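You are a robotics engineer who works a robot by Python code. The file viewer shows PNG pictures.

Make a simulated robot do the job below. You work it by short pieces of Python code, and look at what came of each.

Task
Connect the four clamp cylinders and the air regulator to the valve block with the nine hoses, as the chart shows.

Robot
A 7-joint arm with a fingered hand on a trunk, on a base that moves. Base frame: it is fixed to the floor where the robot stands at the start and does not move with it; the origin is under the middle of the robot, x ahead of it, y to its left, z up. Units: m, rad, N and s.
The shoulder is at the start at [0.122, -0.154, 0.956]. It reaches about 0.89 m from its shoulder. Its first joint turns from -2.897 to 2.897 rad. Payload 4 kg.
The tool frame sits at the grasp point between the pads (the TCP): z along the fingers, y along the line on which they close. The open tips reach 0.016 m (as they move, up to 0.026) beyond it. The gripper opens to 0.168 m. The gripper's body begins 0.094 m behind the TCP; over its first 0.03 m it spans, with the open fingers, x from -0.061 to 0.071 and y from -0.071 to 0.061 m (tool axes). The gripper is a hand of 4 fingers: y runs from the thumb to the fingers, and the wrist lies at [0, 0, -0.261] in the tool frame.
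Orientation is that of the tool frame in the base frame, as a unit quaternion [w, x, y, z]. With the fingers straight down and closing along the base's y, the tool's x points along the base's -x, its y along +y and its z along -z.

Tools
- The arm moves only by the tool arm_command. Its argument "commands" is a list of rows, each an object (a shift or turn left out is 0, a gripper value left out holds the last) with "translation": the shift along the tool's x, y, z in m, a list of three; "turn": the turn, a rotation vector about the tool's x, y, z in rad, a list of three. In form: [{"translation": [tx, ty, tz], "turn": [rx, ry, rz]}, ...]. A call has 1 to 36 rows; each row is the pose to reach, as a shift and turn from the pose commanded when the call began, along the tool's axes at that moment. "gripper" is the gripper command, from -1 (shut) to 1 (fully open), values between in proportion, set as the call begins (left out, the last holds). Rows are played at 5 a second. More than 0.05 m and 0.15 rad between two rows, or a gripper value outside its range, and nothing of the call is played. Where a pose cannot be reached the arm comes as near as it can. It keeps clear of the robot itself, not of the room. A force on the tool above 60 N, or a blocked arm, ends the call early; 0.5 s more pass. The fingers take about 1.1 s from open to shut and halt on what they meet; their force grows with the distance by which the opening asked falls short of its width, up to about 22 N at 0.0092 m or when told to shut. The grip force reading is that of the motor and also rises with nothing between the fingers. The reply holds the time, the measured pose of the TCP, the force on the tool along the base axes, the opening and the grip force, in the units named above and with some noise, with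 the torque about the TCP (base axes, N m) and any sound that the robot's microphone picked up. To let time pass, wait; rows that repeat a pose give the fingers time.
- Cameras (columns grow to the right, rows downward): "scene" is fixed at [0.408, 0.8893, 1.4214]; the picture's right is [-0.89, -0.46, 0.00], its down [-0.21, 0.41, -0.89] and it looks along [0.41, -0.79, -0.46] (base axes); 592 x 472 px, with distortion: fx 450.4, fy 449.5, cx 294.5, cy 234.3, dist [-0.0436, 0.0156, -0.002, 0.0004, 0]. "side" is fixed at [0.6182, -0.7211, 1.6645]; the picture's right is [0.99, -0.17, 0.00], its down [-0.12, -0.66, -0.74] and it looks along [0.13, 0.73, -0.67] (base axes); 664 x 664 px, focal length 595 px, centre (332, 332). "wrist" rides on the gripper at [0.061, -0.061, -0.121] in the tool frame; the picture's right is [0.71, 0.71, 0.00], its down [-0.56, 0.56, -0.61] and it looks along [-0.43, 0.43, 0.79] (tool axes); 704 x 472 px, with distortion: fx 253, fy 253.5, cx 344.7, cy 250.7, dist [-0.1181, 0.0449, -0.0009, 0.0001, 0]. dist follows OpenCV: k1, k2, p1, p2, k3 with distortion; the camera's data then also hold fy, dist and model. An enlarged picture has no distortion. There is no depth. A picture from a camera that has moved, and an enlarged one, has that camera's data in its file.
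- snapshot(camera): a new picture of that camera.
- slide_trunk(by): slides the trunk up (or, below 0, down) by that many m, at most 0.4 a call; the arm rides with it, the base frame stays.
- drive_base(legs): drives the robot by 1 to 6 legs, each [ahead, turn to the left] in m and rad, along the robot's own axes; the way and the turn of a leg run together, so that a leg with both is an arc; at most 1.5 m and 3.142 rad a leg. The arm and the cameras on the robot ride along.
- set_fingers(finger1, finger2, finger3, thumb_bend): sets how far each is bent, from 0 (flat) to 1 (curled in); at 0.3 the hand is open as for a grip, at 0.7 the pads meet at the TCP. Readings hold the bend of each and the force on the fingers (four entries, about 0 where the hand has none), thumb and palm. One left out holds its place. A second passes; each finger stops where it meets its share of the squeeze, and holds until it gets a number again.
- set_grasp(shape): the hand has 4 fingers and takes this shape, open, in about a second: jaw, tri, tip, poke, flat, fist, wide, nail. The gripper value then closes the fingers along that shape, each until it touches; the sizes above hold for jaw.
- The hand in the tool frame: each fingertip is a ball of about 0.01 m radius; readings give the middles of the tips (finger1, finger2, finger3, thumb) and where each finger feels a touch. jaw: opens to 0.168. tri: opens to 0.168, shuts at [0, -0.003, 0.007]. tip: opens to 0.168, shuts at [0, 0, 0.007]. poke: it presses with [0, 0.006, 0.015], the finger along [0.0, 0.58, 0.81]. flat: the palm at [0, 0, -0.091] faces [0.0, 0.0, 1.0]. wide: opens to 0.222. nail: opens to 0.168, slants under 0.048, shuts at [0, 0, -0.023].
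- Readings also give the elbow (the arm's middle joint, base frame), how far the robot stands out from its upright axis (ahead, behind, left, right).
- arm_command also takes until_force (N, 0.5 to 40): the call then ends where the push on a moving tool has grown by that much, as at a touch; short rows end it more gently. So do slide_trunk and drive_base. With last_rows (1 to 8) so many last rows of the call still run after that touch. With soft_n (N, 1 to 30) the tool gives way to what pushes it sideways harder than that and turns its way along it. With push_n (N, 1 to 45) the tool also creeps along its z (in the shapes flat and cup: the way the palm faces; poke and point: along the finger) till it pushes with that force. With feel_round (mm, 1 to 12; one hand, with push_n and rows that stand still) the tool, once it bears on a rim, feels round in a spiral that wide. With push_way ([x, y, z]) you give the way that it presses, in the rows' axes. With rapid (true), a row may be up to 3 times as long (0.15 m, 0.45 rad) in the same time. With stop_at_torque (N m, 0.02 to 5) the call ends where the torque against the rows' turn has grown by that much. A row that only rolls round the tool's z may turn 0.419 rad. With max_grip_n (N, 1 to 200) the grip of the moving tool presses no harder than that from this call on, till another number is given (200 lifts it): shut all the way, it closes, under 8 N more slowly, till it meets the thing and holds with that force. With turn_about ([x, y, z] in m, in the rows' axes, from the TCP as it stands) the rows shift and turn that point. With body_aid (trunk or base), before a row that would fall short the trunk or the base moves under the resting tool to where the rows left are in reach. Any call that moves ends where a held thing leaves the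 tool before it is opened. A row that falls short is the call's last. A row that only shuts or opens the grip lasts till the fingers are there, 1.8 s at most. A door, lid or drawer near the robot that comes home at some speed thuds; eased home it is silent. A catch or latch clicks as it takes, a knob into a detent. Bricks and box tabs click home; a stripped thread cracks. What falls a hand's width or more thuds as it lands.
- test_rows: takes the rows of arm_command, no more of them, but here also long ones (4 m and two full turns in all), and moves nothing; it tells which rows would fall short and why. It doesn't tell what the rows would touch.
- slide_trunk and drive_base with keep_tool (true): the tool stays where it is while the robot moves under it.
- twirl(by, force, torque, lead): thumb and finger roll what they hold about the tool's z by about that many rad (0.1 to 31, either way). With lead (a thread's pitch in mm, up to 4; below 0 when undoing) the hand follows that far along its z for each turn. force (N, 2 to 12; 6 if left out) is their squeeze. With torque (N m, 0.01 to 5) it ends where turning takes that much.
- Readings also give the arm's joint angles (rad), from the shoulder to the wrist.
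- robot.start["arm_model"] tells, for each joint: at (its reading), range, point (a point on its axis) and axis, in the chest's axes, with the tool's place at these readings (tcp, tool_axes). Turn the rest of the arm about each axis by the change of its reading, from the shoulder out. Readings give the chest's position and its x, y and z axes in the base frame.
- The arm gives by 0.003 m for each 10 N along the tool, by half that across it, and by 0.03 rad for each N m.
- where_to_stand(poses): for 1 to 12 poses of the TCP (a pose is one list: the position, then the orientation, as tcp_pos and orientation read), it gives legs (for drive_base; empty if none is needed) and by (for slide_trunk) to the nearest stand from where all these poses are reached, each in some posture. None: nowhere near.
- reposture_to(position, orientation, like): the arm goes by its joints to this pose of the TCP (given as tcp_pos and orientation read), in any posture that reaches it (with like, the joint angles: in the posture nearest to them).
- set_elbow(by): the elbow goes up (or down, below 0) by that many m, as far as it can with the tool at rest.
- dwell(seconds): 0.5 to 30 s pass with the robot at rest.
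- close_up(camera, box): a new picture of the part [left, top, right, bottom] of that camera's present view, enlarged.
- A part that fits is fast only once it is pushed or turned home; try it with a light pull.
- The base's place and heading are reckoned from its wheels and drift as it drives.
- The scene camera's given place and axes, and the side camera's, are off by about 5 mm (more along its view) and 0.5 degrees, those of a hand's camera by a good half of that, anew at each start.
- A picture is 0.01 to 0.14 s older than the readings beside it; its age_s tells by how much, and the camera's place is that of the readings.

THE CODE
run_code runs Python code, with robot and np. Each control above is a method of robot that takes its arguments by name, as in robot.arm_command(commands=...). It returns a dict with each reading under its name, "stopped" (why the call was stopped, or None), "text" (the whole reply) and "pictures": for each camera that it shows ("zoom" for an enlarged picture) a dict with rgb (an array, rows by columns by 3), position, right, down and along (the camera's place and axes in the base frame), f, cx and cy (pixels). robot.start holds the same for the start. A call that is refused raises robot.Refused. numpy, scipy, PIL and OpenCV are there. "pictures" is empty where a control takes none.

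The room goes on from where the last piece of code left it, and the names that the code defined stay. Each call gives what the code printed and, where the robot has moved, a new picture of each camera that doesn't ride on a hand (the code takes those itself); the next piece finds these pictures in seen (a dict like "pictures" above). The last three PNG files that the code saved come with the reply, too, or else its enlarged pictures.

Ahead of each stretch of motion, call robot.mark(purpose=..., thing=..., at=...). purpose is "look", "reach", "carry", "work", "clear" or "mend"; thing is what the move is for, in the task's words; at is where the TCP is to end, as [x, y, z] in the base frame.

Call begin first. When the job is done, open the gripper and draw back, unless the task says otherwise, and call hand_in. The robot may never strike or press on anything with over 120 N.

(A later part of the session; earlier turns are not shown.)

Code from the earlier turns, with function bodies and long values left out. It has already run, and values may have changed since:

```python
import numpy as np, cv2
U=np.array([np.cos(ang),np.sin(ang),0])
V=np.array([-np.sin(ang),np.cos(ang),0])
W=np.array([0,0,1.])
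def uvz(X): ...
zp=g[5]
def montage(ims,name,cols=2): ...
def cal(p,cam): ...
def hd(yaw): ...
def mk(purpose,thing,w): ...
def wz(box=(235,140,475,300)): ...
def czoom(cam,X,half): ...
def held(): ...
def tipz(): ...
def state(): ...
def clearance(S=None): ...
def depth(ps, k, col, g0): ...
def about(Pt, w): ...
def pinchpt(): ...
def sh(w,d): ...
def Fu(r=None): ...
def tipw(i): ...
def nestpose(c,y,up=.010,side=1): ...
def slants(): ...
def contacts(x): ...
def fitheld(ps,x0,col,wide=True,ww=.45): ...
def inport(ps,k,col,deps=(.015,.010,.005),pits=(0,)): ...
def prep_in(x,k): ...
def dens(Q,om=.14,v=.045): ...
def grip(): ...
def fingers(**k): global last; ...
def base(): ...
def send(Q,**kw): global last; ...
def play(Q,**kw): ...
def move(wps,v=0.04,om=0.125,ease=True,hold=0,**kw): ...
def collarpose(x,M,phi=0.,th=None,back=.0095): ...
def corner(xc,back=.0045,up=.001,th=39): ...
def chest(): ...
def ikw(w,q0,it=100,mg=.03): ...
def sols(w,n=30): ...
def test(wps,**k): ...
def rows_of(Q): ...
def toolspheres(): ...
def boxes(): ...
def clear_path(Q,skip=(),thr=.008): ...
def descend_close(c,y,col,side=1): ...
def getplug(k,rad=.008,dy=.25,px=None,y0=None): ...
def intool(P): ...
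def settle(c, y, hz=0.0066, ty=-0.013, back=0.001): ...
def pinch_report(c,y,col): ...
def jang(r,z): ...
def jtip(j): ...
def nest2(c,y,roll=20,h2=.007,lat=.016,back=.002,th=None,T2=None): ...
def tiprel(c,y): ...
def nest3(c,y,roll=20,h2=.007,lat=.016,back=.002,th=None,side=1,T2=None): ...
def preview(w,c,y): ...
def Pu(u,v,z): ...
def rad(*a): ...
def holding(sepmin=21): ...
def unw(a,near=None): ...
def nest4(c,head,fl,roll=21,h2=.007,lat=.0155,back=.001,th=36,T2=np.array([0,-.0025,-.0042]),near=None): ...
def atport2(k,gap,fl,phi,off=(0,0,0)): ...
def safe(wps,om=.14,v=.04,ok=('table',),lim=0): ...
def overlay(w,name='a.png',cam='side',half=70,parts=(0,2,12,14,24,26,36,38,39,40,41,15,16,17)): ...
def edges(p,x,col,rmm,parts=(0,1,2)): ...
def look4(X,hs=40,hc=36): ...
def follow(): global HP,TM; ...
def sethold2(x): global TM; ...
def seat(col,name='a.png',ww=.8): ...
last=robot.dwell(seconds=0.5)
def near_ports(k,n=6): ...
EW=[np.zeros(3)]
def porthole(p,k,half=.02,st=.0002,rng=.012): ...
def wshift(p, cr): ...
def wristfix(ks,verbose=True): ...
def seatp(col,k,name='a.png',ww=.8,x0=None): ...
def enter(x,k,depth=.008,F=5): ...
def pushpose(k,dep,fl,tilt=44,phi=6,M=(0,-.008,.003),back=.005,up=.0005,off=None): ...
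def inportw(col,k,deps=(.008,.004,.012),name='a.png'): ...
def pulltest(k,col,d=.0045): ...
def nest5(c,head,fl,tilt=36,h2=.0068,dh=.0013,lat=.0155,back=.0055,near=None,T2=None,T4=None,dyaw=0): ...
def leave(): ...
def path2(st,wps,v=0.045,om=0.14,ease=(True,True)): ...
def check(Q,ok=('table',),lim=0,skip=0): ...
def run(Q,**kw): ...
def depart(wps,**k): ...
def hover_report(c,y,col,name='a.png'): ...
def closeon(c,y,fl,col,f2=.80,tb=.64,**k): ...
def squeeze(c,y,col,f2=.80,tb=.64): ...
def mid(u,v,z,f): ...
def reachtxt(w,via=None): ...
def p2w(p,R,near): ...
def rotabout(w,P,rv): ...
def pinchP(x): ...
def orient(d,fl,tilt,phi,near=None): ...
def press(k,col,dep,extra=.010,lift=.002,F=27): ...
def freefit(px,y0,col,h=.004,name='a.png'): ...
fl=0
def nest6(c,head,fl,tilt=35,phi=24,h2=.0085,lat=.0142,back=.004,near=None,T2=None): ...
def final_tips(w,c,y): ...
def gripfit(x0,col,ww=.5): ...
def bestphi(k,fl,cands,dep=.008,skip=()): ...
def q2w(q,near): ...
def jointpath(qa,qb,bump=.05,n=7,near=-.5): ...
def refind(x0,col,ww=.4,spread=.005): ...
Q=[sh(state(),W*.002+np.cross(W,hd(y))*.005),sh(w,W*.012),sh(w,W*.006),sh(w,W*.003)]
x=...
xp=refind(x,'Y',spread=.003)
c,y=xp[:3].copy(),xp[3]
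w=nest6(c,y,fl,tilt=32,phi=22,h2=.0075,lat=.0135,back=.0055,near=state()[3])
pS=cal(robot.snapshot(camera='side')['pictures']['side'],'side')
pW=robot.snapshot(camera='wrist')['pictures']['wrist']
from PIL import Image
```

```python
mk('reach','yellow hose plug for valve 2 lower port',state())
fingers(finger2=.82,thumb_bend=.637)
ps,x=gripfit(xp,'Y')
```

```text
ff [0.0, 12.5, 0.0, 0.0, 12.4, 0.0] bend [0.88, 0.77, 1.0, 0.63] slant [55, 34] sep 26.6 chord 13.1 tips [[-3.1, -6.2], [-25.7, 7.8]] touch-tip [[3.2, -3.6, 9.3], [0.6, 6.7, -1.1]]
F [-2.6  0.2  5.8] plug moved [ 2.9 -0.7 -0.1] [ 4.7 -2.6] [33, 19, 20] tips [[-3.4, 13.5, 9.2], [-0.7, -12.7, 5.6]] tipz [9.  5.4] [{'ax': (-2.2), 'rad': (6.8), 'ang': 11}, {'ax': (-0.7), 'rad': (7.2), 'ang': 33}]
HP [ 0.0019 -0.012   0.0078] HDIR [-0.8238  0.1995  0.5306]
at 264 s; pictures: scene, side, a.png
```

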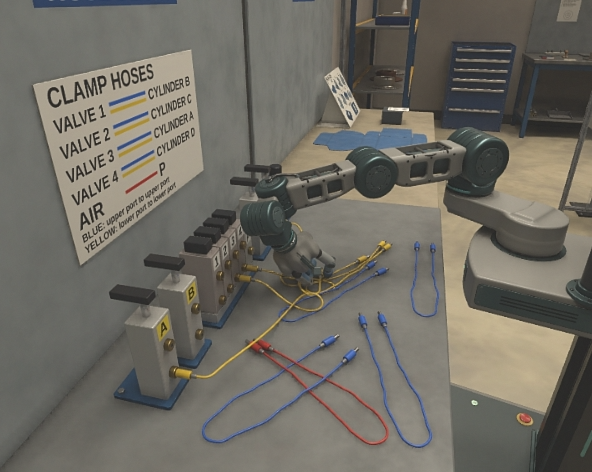

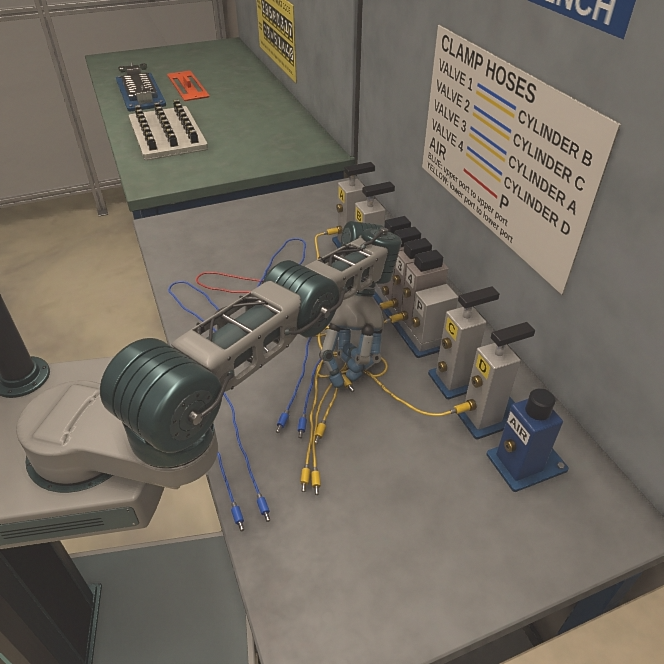

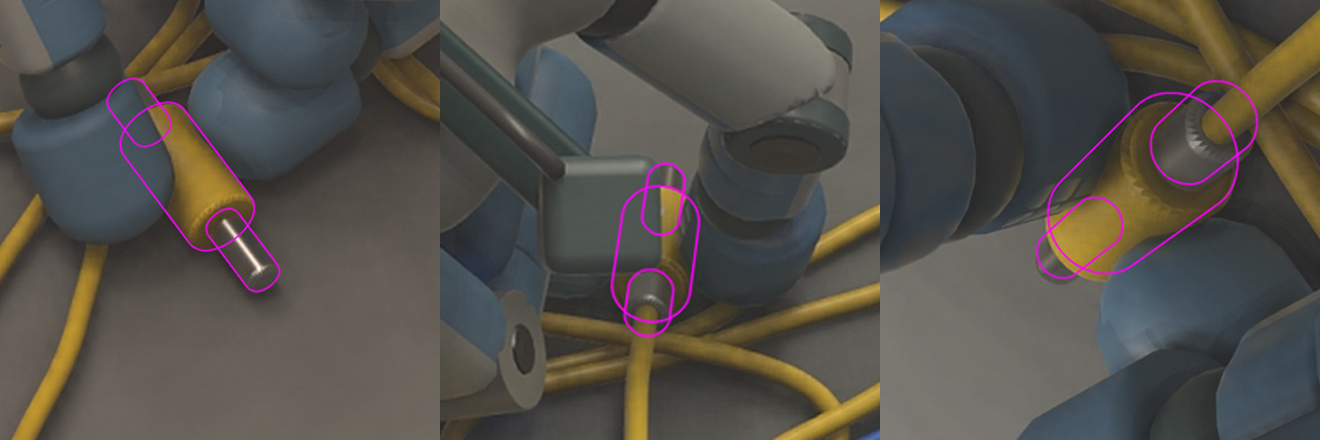

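```python
k='2l';fl=0
PHI=bestphi(k,0,[13,15,17,19,21])
st=state();we=atport2(k,.013,0,PHI);wa=sh(we,-U*.035+W*.01);wb=sh(we,-U*.06+W*.025)
pre=[sh(st,W*.004),sh(st,W*.014)]
q_now=np.array(last['joint angles'])
wl=sh(st,W*.045);ql,ok=ikw(wl,q_now);print(ok,ql.round(2))
S=sols(wb,40);qe=S[np.argmin(abs(S[:,0]+.3)+.2*np.linalg.norm(S-ql,axis=1))];print(qe.round(2))
ws=[wl]+jointpath(ql,qe,.055,5)+[wb,wa,we]
for w in ws: print(uvz(w[:3]),np.degrees(w[3:6]).round(0))
Q=pre+path2(pre[-1],ws,v=.035,om=.13)
print(check(Q,skip=2))
```

```text
13 [ 7.7 34.3] {'port 1u': (4.7, 26), 'port 2u': (4.9, 26)}
15 [ 8.8 34.4] {'port 1u': (3.5, 26)}
17 [ 9.9 34.5] {'port 1u': (2.5, 26)}
19 [11.1 34.5] {'port 1u': (1.6, 26)}
21 [12.2 34.5] {'port 1u': (0.8, 26)}
True [ 0.4  -1.13  1.31  0.61 -0.95  1.98  1.48]
[-0.31 -1.01  0.6   1.87  0.75  0.52 -0.77]
[ 0.7724 -0.1276  0.8692] [-69.  32.  23.]
[ 0.7407 -0.0422  0.884 ] [-63.  18.  28.]
[0.7272 0.0263 0.8898] [-56.   7.  25.]
[0.7324 0.0694 0.8842] [-47.   3.  17.]
[0.7539 0.0847 0.8743] [-33.   7.   8.]
[0.7868 0.0772 0.8733] [-16.  19.   4.]
[0.8228 0.0588 0.8957] [ 8. 34. 13.]
[0.8478 0.0588 0.8807] [ 8. 34. 13.]
[0.8828 0.0588 0.8707] [ 8. 34. 13.]
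22 would fall short: row 16, 17, 18, 19, 20, 21, 22 (row 16: joint 4, 5 at its end (1 is at the shoulder); short by 0.004 m and 0.052 rad; another posture of the arm reaches the last pose; with body_aid the robot looks for a place from which the rows are in reach) {}
False
at 264 s; pictures: scene, side
```

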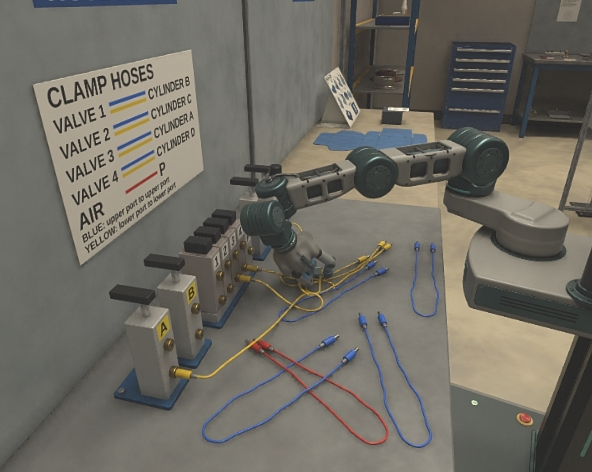

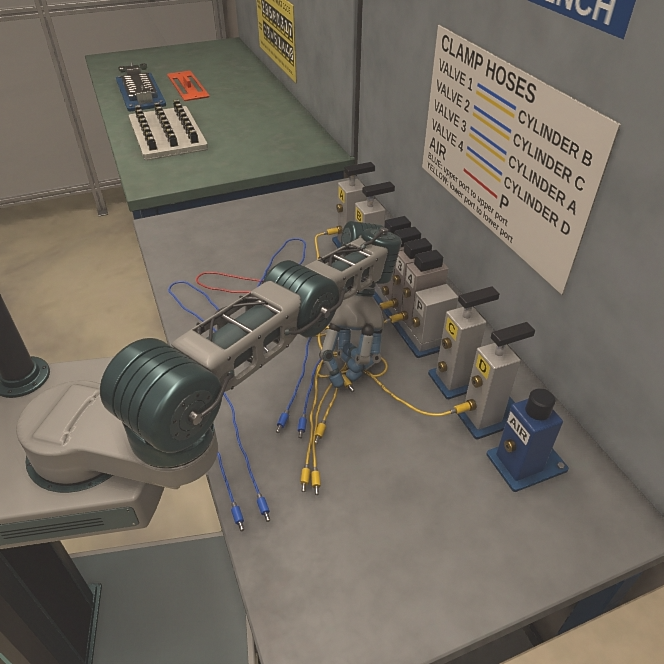

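```python
print([j['range'] for j in robot.start['arm_model']['joints']] if 'joints' in robot.start['arm_model'] else robot.start['arm_model'])
good=[]
for PHI_ in (13,17):
    we=atport2(k,.013,0,PHI_);wa=sh(we,-U*.035+W*.01);wb=sh(we,-U*.06+W*.025)
    S=sols(wb,60);S=S[np.argsort(S[:,0])]
    seenq=[]
    for qe in S:
        if any(np.linalg.norm(qe-a)<.35 for a in seenq): continue
        seenq.append(qe)
        for bump in (.055,):
            ws=[wl]+jointpath(ql,qe,bump,5)+[wb,wa,we]
            Q=pre+path2(pre[-1],ws,v=.035,om=.13)
            if len(Q)>40: continue
            print(PHI_,qe.round(2),end=' ')
            if check(Q,skip=2): good.append((len(Q),PHI_,qe,ws,Q))
```

```text
{'at': [1.1856, -0.73932, -0.01536, 1.88408, -0.00017, 1.27304, -2.01725], 'range': [[-2.86234, 2.86234], [-2.35619, 2.35619], [-1.46608, 2.05949], [0.03491, 2.56563], [-1.46608, 1.46608], [-2.00713, 2.00713], [-3.00197, 3.00197]], 'point': [[0.06, 0.0, -0.1597], [0.1224, -0.1538, -0.0797], [0.1224, -0.1538, 0.0001], [0.1512, -0.1675, 0.2629], [0.3431, -0.2594, 0.2352], [0.4077, -0.2903, 0.2132], [0.4077, -0.2903, 0.1432]], 'axis': [[0.0, -0.0001, -1.0], [0.0, -0.0001, -1.0], [0.4317, 0.902, -0.0001], [0.4317, 0.902, -0.0001], [-0.2647, 0.1266, -0.956], [0.4315, 0.9021, 0.0], [0.0, 0.0, -1.0]], 'slides': [False, False, False, False, False, False, False], 'tcp': [0.4077, -0.2903, -0.0476], 'tool_axes': [[-1.0, -0.0002, 0.0], [-0.0002, 1.0, 0.0], [0.0, 0.0, -1.0]]}
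13 [-2.55  1.84  1.36  0.39  0.79  0.82 -1.68] 24 would fall short: row 15, 16, 17, 18, 19, 20, 21, 22, 23, 24 (row 15: joint 4 at its end (1 is at the shoulder); short by 0.003 m and 0.122 rad; another posture of the arm reaches the last pose; with body_aid the robot looks for a place from which the rows are in reach) {'valves': (2.3, 8, 23), 'port 1u': (7.0, 8, 19), 'B': (-2.0, 10, 23), 'port Bu': (1.2, 11, 21)}
13 [-1.99  1.32  0.77  1.51  0.53  0.38 -1.3 ] 24 every row is in reach {}
13 [-1.79  1.08  0.67  1.71  0.53  0.31 -1.23] 24 every row is in reach {}
13 [-1.6   0.85  0.59  1.85  0.54  0.27 -1.16] 24 every row is in reach {}
13 [-1.32  0.47  0.51  2.01  0.58  0.25 -1.05] 23 every row is in reach {}
13 [-1.09  0.11  0.47  2.08  0.62  0.28 -0.94] 23 every row is in reach {}
13 [-0.9  -0.18  0.47  2.09  0.65  0.32 -0.87] 23 every row is in reach {}
13 [-0.61 -0.6   0.51  2.03  0.7   0.41 -0.78] 22 would fall short: row 16, 17, 18, 19, 20, 21, 22 (row 16: joint 4, 5 at its end (1 is at the shoulder); short by 0.005 m and 0.07 rad; another posture of the arm reaches the last pose; with body_aid the robot looks for a place from which the rows are in reach) {}
13 [-0.41 -0.88  0.56  1.94  0.73  0.48 -0.76] 22 would fall short: row 16, 17, 18, 19, 20, 21, 22 (row 16: joint 4, 5 at its end (1 is at the shoulder); short by 0.005 m and 0.052 rad; another posture of the arm reaches the last pose; with body_aid the robot looks for a place from which the rows are in reach) {}
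13 [-0.18 -1.17  0.65  1.77  0.78  0.57 -0.78] 22 would fall short: row 16, 17, 18, 19, 20, 21, 22 (row 16: joint 4, 5 at its end (1 is at the shoulder); short by 0.005 m and 0.052 rad; another posture of the arm reaches the last pose; with body_aid the robot looks for a place from which the rows are in reach) {}
13 [ 0.08 -1.47  0.79  1.52  0.85  0.67 -0.87] 21 would fall short: row 15, 16, 17, 18, 19, 20, 21 (row 15: joint 4, 5 at its end (1 is at the shoulder); short by 0.004 m and 0.052 rad; another posture of the arm reaches the last pose; with body_aid the robot looks for a place from which the rows are in reach) {}
13 [ 0.32 -1.71  0.96  1.19  0.96  0.77 -1.02] 21 would fall short: row 15, 16, 17, 18, 19, 20, 21 (row 15: joint 4, 5 at its end (1 is at the shoulder); short by 0.008 m and 0.105 rad; another posture of the arm reaches the last pose; with body_aid the robot looks for a place from which the rows are in reach) {}
17 [-2.49  1.75  1.41  0.31  0.9   0.83 -1.79] 25 would fall short: row 15, 16, 17, 18, 19, 20, 21, 22, 23, 24, 25 (row 15: joint 4 at its end (1 is at the shoulder); short by 0.006 m and 0.087 rad; another posture of the arm reaches the last pose; with body_aid the robot looks for a place from which the rows are in reach) {'valves': (1.6, 9, 23), 'port 1u': (6.6, 8, 19), 'B': (-7.6, 11, 23), 'B bar': (2.8, 11, 23), 'port Bu': (-3.5, 12, 21)}
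17 [-2.27  1.57  0.99  1.11  0.65  0.54 -1.45] 24 every row is in reach {}
17 [-1.81  1.07  0.71  1.65  0.6   0.34 -1.26] 24 every row is in reach {}
17 [-1.58  0.79  0.62  1.83  0.61  0.29 -1.17] 24 every row is in reach {}
17 [-1.38  0.51  0.56  1.95  0.63  0.28 -1.09] 23 every row is in reach {}
17 [-1.18  0.22  0.52  2.02  0.66  0.3  -1.  ] 23 every row is in reach {}
17 [-0.97 -0.1   0.51  2.05  0.69  0.34 -0.91] 23 would fall short: row 17, 18, 19, 20, 21, 22, 23 (row 17: joint 4, 5 at its end (1 is at the shoulder); short by 0.007 m and 0.105 rad; another posture of the arm reaches the last pose; with body_aid the robot looks for a place from which the rows are in reach) {}
17 [-0.66 -0.56  0.54  2.    0.74  0.43 -0.83] 22 would fall short: row 17, 18, 19, 20, 21, 22 (row 17: joint 4, 5, 6 at its end (1 is at the shoulder); short by 0.011 m and 0.14 rad; another posture of the arm reaches the last pose; with body_aid the robot looks for a place from which the rows are in reach) {}
17 [-0.35 -0.99  0.64  1.84  0.8   0.55 -0.81] 22 would fall short: row 17, 18, 19, 20, 21, 22 (row 17: joint 4, 5, 6 at its end (1 is at the shoulder); short by 0.012 m and 0.122 rad; another posture of the arm reaches the last pose; with body_aid the robot looks for a place from which the rows are in reach) {}
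17 [-0.12 -1.26  0.74  1.65  0.86  0.64 -0.86] 22 would fall short: row 17, 18, 19, 20, 21, 22 (row 17: joint 4, 5, 6 at its end (1 is at the shoulder); short by 0.012 m and 0.122 rad; another posture of the arm reaches the last pose; with body_aid the robot looks for a place from which the rows are in reach) {}
17 [ 0.16 -1.57  0.91  1.32  0.97  0.74 -1.  ] 21 would fall short: row 15, 16, 17, 18, 19, 20, 21 (row 15: joint 4, 5 at its end (1 is at the shoulder); short by 0.003 m and 0.035 rad; another posture of the arm reaches the last pose; with body_aid the robot looks for a place from which the rows are in reach) {}
17 [ 0.3  -1.71  1.04  1.08  1.08  0.81 -1.14] 21 would fall short: row 15, 16, 17, 18, 19, 20, 21 (row 15: joint 4, 5 at its end (1 is at the shoulder); short by 0.007 m and 0.087 rad; another posture of the arm reaches the last pose; with body_aid the robot looks for a place from which the rows are in reach) {}
17 [ 0.39 -1.8   1.18  0.81  1.21  0.86 -1.32] 21 would fall short: row 15, 16, 17, 18, 19, 20, 21 (row 15: joint 4, 5 at its end (1 is at the shoulder); short by 0.009 m and 0.14 rad; another posture of the arm reaches the last pose; with body_aid the robot looks for a place from which the rows are in reach) {}
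at 264 s; pictures: scene, side
```

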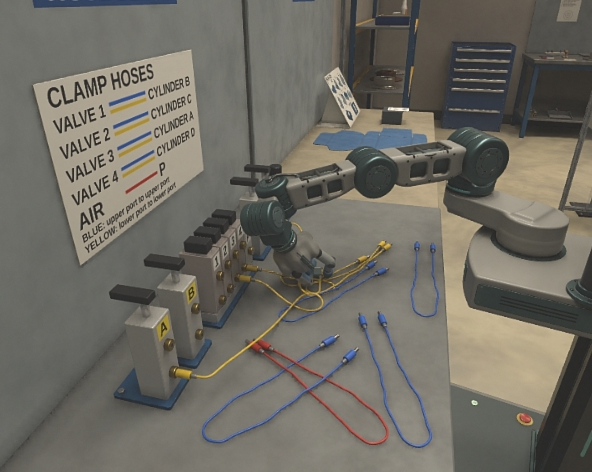

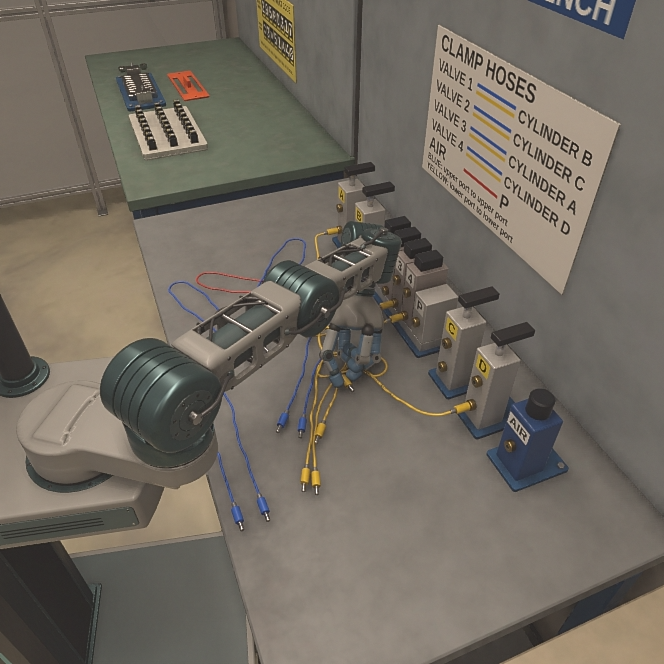

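```python
for n_,ph,qe,ws,Q in good:
    print(n_,ph,qe.round(2),[ (uvz(w[:3]).round(3).tolist(),np.degrees(w[3:6]).round(0).tolist()) for w in ws[1:6]])
```

```text
24 13 [-1.99  1.32  0.77  1.51  0.53  0.38 -1.3 ] [([0.79, -0.021, 0.878], [-63.0, 13.0, 27.0]), ([0.815, 0.08, 0.883], [-57.0, -1.0, 21.0]), ([0.838, 0.148, 0.88], [-45.0, -5.0, 8.0]), ([0.852, 0.169, 0.875], [-32.0, 3.0, -3.0]), ([0.847, 0.137, 0.876], [-16.0, 19.0, -4.0])]
24 13 [-1.79  1.08  0.67  1.71  0.53  0.31 -1.23] [([0.784, -0.025, 0.879], [-63.0, 13.0, 28.0]), ([0.805, 0.07, 0.884], [-57.0, -1.0, 21.0]), ([0.83, 0.134, 0.881], [-47.0, -5.0, 9.0]), ([0.846, 0.154, 0.875], [-33.0, 2.0, -2.0]), ([0.846, 0.125, 0.876], [-17.0, 19.0, -3.0])]
24 13 [-1.6   0.85  0.59  1.85  0.54  0.27 -1.16] [([0.777, -0.028, 0.88], [-64.0, 14.0, 28.0]), ([0.796, 0.062, 0.886], [-58.0, -0.0, 22.0]), ([0.819, 0.123, 0.882], [-48.0, -5.0, 10.0]), ([0.838, 0.141, 0.875], [-34.0, 2.0, -1.0]), ([0.841, 0.116, 0.875], [-18.0, 18.0, -3.0])]
23 13 [-1.32  0.47  0.51  2.01  0.58  0.25 -1.05] [([0.768, -0.031, 0.882], [-64.0, 14.0, 28.0]), ([0.779, 0.053, 0.888], [-59.0, 1.0, 23.0]), ([0.8, 0.108, 0.883], [-49.0, -4.0, 12.0]), ([0.82, 0.124, 0.875], [-35.0, 3.0, 1.0]), ([0.831, 0.104, 0.875], [-18.0, 18.0, -1.0])]
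23 13 [-1.09  0.11  0.47  2.08  0.62  0.28 -0.94] [([0.759, -0.034, 0.883], [-64.0, 15.0, 28.0]), ([0.763, 0.046, 0.889], [-59.0, 2.0, 24.0]), ([0.78, 0.097, 0.884], [-49.0, -2.0, 14.0]), ([0.801, 0.112, 0.875], [-36.0, 3.0, 3.0]), ([0.818, 0.095, 0.874], [-18.0, 18.0, 0.0])]
23 13 [-0.9  -0.18  0.47  2.09  0.65  0.32 -0.87] [([0.753, -0.035, 0.884], [-64.0, 16.0, 28.0]), ([0.751, 0.041, 0.89], [-59.0, 4.0, 25.0]), ([0.764, 0.09, 0.885], [-49.0, -1.0, 15.0]), ([0.785, 0.104, 0.875], [-36.0, 4.0, 5.0]), ([0.808, 0.089, 0.874], [-18.0, 18.0, 2.0])]
24 17 [-2.27  1.57  0.99  1.11  0.65  0.54 -1.45] [([0.799, -0.013, 0.875], [-62.0, 14.0, 27.0]), ([0.827, 0.097, 0.877], [-55.0, 0.0, 20.0]), ([0.848, 0.172, 0.874], [-43.0, -3.0, 7.0]), ([0.857, 0.193, 0.87], [-29.0, 5.0, -3.0]), ([0.848, 0.153, 0.874], [-13.0, 21.0, -2.0])]
24 17 [-1.81  1.07  0.71  1.65  0.6   0.34 -1.26] [([0.784, -0.023, 0.878], [-63.0, 14.0, 28.0]), ([0.805, 0.073, 0.881], [-57.0, -0.0, 22.0]), ([0.83, 0.137, 0.876], [-46.0, -4.0, 9.0]), ([0.846, 0.156, 0.87], [-33.0, 4.0, -1.0]), ([0.846, 0.126, 0.872], [-16.0, 20.0, -1.0])]
24 17 [-1.58  0.79  0.62  1.83  0.61  0.29 -1.17] [([0.776, -0.027, 0.879], [-64.0, 14.0, 28.0]), ([0.793, 0.063, 0.883], [-58.0, 0.0, 22.0]), ([0.817, 0.123, 0.877], [-48.0, -4.0, 11.0]), ([0.836, 0.14, 0.869], [-34.0, 4.0, 0.0]), ([0.84, 0.115, 0.871], [-17.0, 20.0, -0.0])]
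23 17 [-1.38  0.51  0.56  1.95  0.63  0.28 -1.09] [([0.769, -0.03, 0.88], [-64.0, 15.0, 28.0]), ([0.781, 0.056, 0.884], [-59.0, 1.0, 23.0]), ([0.802, 0.111, 0.878], [-49.0, -3.0, 12.0]), ([0.822, 0.127, 0.869], [-35.0, 4.0, 2.0]), ([0.832, 0.105, 0.871], [-17.0, 19.0, 1.0])]
23 17 [-1.18  0.22  0.52  2.02  0.66  0.3  -1.  ] [([0.762, -0.032, 0.881], [-64.0, 15.0, 28.0]), ([0.768, 0.05, 0.885], [-59.0, 3.0, 24.0]), ([0.785, 0.102, 0.879], [-49.0, -2.0, 14.0]), ([0.807, 0.116, 0.869], [-35.0, 4.0, 4.0]), ([0.822, 0.097, 0.87], [-17.0, 19.0, 2.0])]
at 264 s; pictures: none, as the robot has not moved
```

```python
n_,PHI,qe,ws,Q=good[5];we=ws[-1]
mk('carry','yellow hose plug to valve 2 lower port',we)
run(Q);grip()
if holding():
    ps,x=seatp('Y',k)
```

```text
t 269.0 G uvz [0.8823 0.0582 0.869 ] yaw/tilt/roll [ 7.4 34.3 12.9] F [0.3, 1.1, -1.0]  q [ 0.12 -1.39  0.98  1.23  0.86  0.67 -1.02]
  ff [0.0, 13.3, 0.0, 0.1, 12.3, 0.1] bend [0.87, 0.77, 1.0, 0.63] slant [54, 35] sep 25.2 chord 14.0 tips [[-2.1, -5.1], [-24.0, 7.3]] touch-tip [[4.6, -1.8, 9.5], [2.0, 6.6, -0.2]]
ports ['2l', '4u'] resid [0. 0.] hand error uvz [ 0.6 -0.1 -1.6] deg [0.03 0.02 0.01]
[25, 8, 54] depth/left/up [-12.4  -1.7  -0.8] yaw/pitch [-3.7  1.5]
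at 269 s; pictures: scene, side, a.png
```

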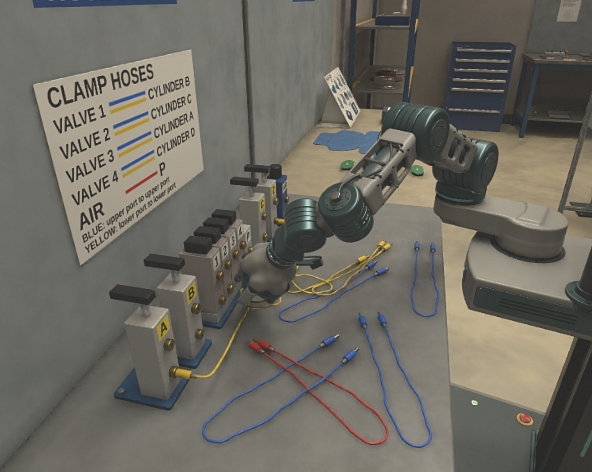

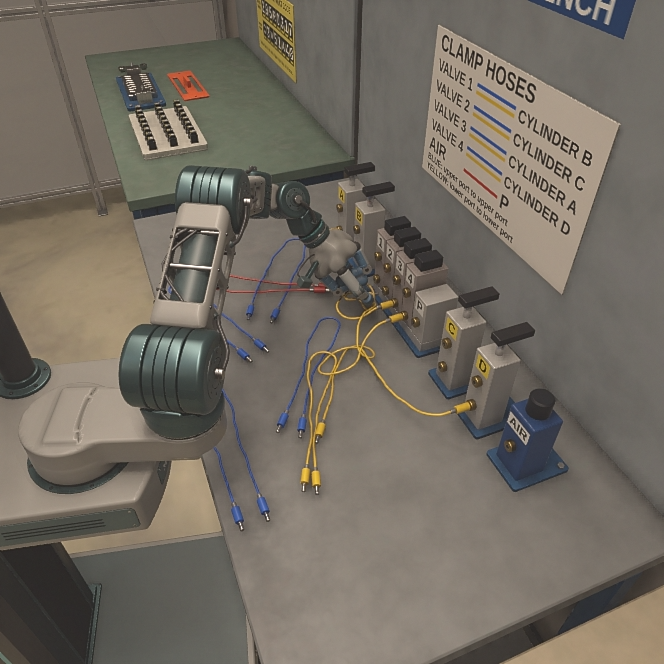

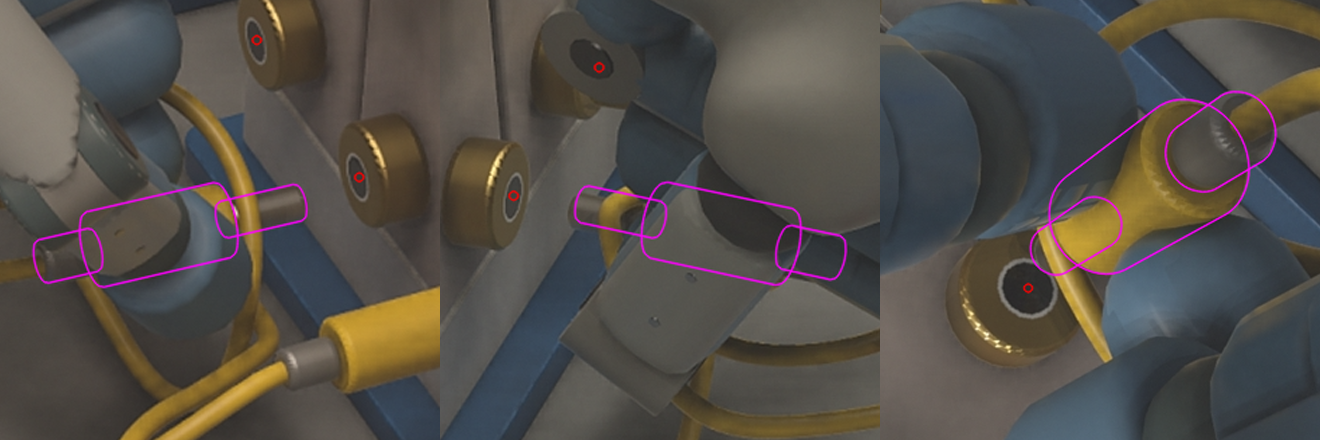

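```python
a=czoom('side',x[:3],70);b=czoom('scene',x[:3],60)
pW=robot.snapshot(camera='wrist')['pictures']['wrist']
Image.fromarray(a['rgb']).resize((1000,1000),Image.LANCZOS).save('/tmp/s.png')
Image.fromarray(b['rgb']).resize((1000,int(1000*b['rgb'].shape[0]/b['rgb'].shape[1])),Image.LANCZOS).save('/tmp/c.png')
Image.fromarray(pW['rgb']).resize((1408,944),Image.LANCZOS).save('/tmp/w.png')
```

```text
at 269 s; pictures: s.png, c.png, w.png
```

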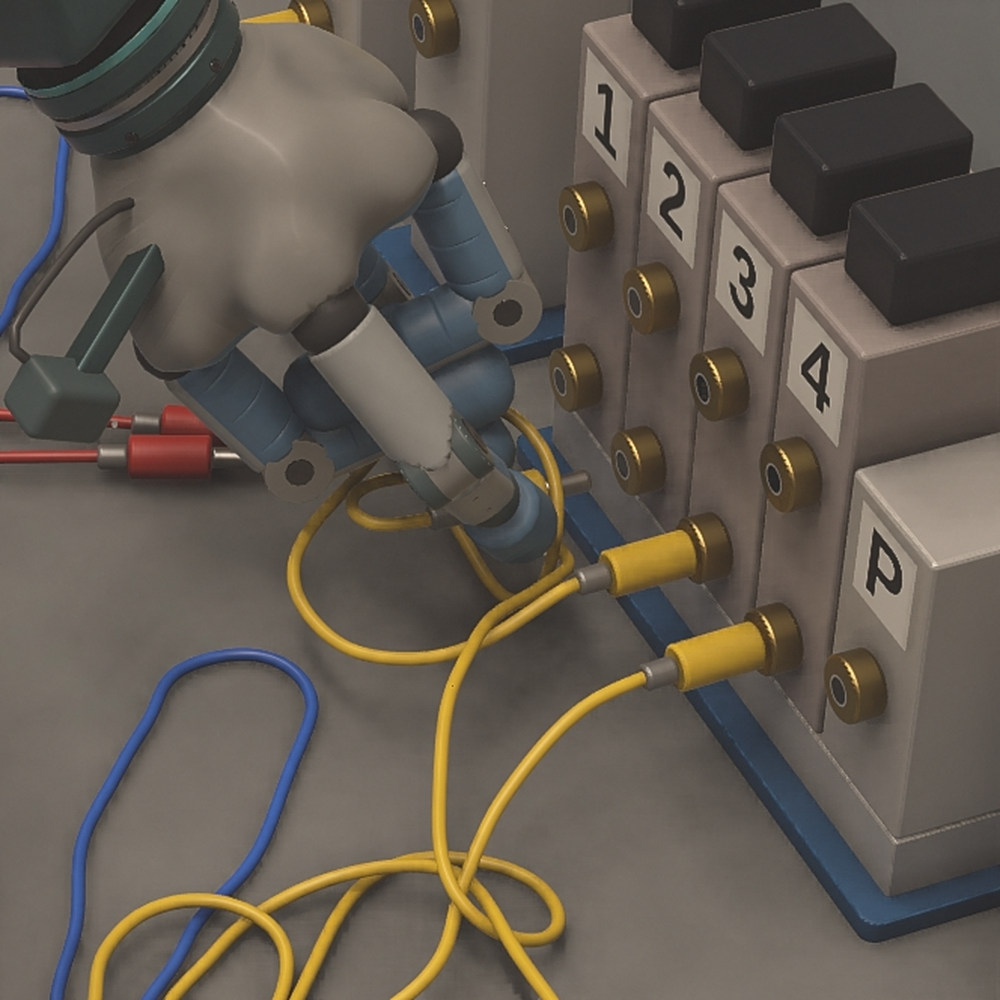

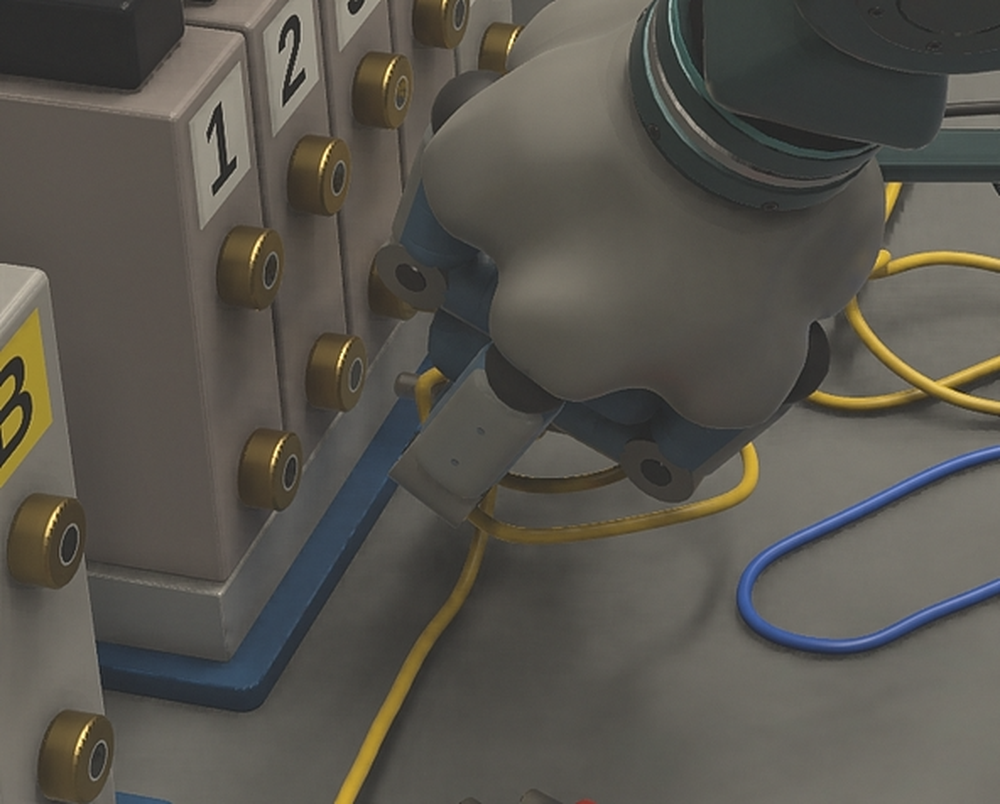

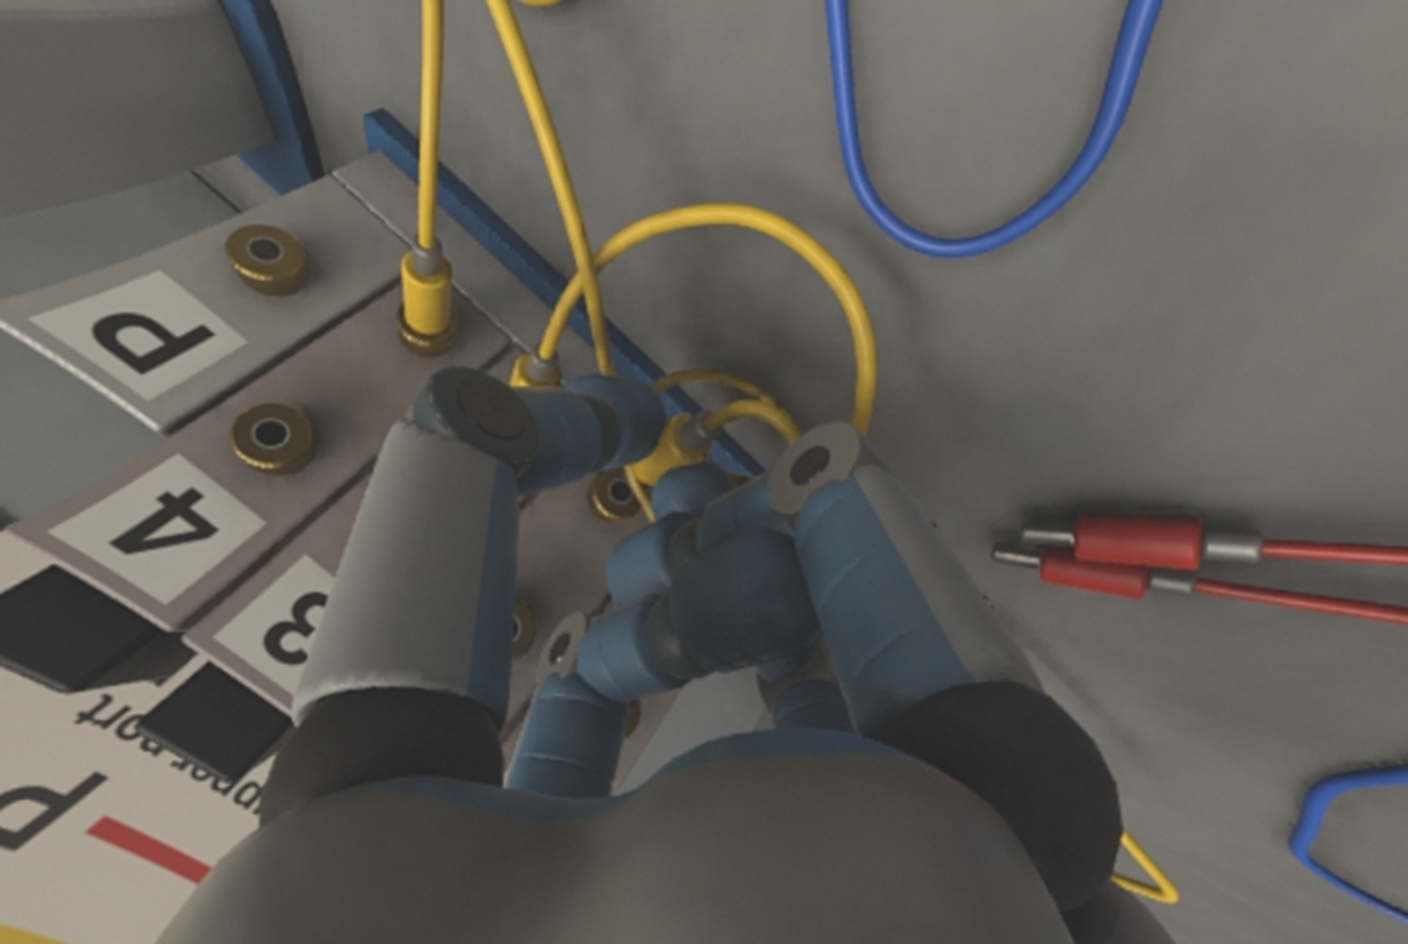

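```python
Xc=x[:3]+V*.01-W*.012
a=czoom('side',Xc,40);b=czoom('scene',Xc,36);c_=wz((235,130,445,290))
for p,nm in((a,'s'),(b,'c'),(c_,'w')):
    im=p['rgb'];Image.fromarray(im).resize((1100,int(1100*im.shape[0]/im.shape[1])),Image.LANCZOS).save(f'/tmp/{nm}.png');print(im.shape)
```

```text
(664, 664, 3)
(476, 592, 3)
(474, 704, 3)
at 269 s; pictures: s.png, c.png, w.png
```

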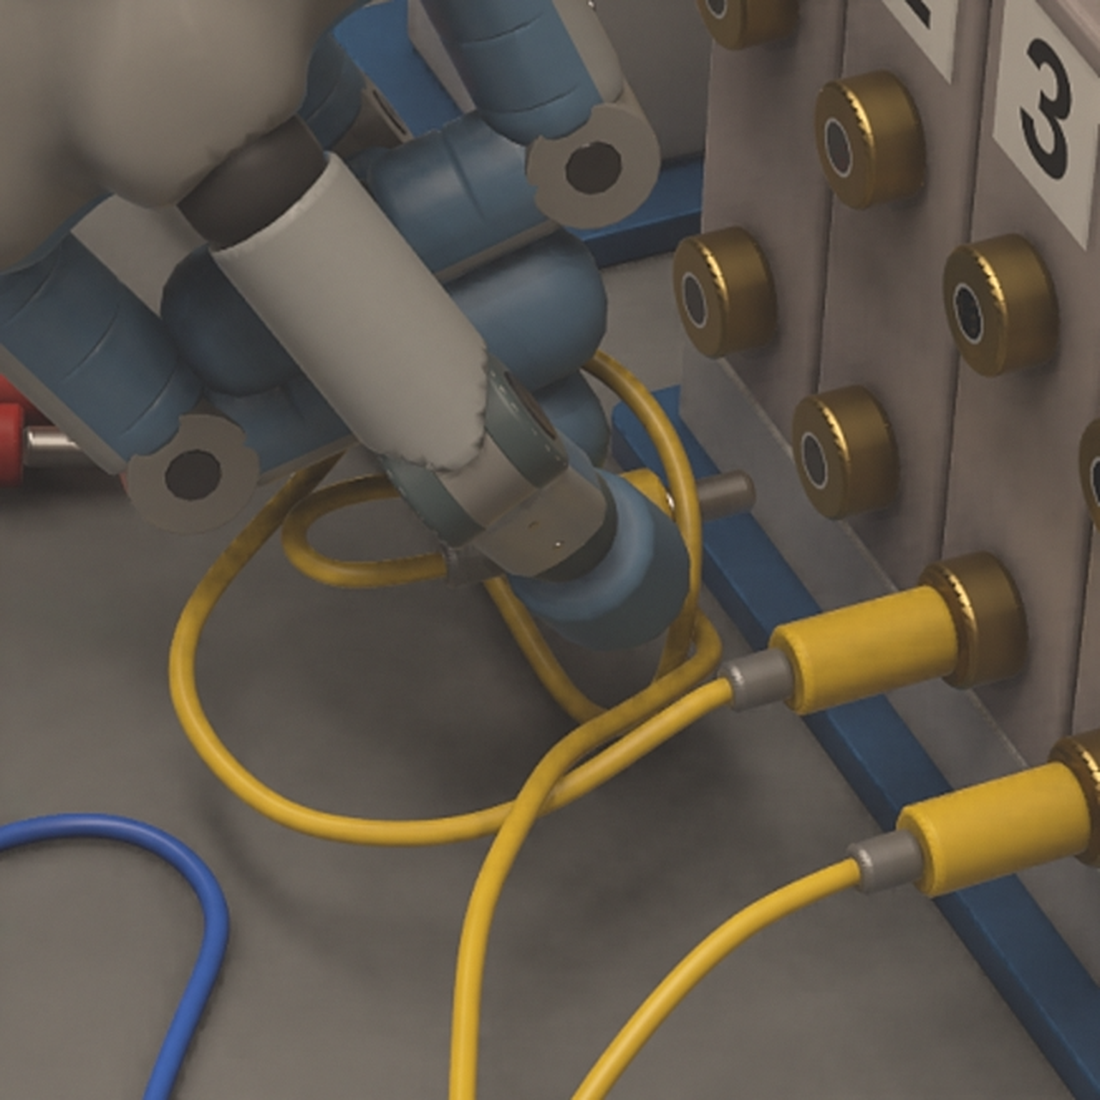

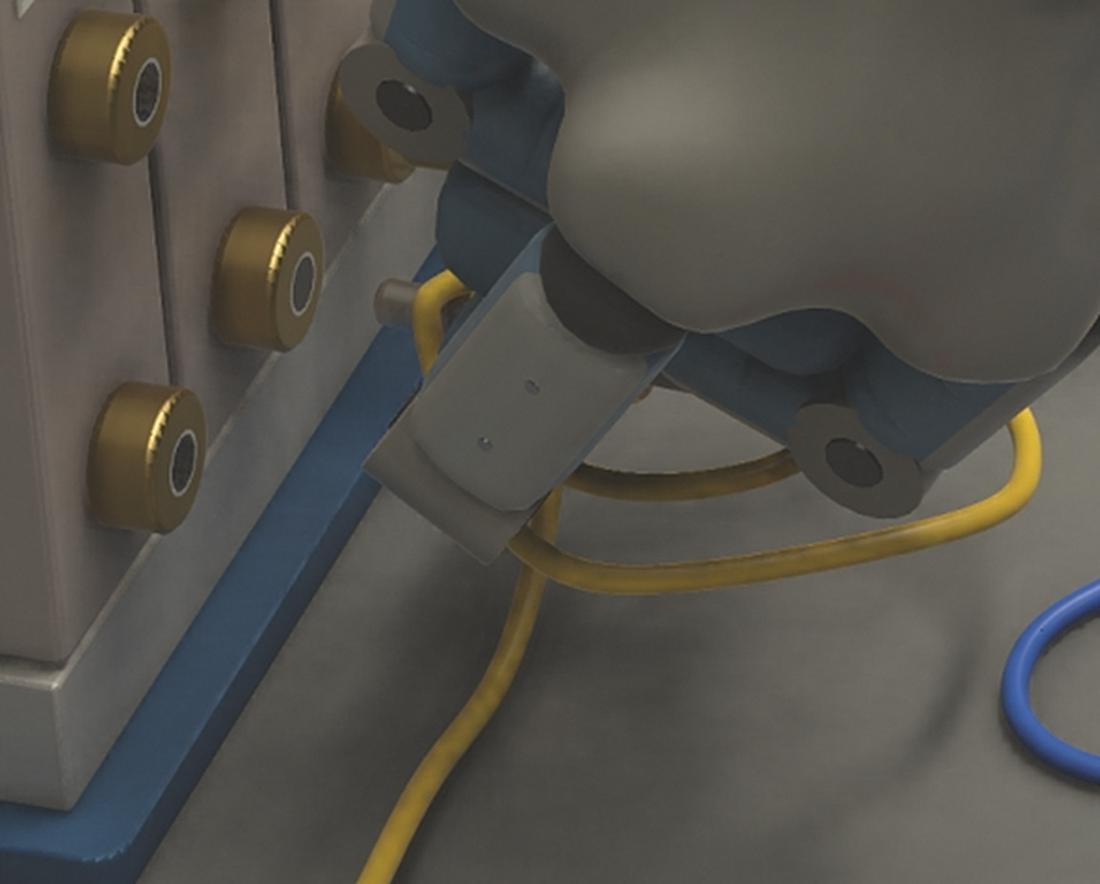

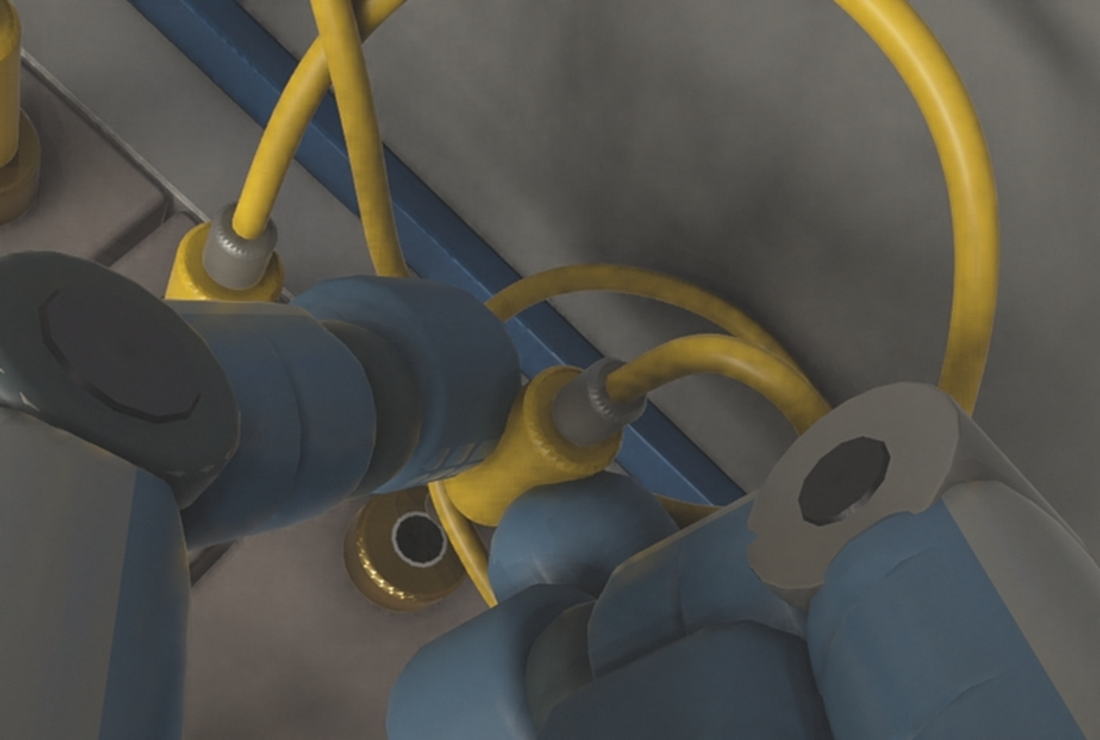

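```python
sethold2(np.r_[x[:3]-EW[0],x[3:]])
st=state();P=x[:3]-EW[0]
w1=sh(rotabout(st,P,V*np.radians(14)),-U*.018-W*.002)
w2=sh(rotabout(st,P,V*np.radians(32)),-U*.048-W*.002)
Q=path2(st,[w1,w2],v=.02,om=.1)
print(np.degrees(w2[3:6]))
if check(Q):
    mk('mend','yellow hose plug: shed the loop from its pin',w2);run(Q);grip()
    h=held();Xc=h[:3]+U*.015
    a=czoom('side',Xc,55);b=czoom('scene',Xc,46);c_=wz((215,110,465,300))
    montage([a['rgb'],b['rgb'],c_['rgb']],'a.png')
```

```text
[ 8.152   2.3402 15.2998]
8 every row is in reach {}
t 271.0 G uvz [0.834  0.0572 0.8663] yaw/tilt/roll [ 8.3  2.5 15.3] F [0.5, -0.5, 0.2]  q [-0.08 -0.99  0.98  1.05  0.63  1.24 -1.24]
  ff [0.0, 13.2, 0.0, 0.0, 12.4, 0.0] bend [0.87, 0.77, 1.0, 0.63] slant [54, 35] sep 24.4 chord 13.0 tips [[-2.1, -5.1], [-23.1, 7.3]] touch-tip [[4.0, -2.4, 9.9], [0.4, 6.0, -0.6]]
at 271 s; pictures: scene, side, a.png
```

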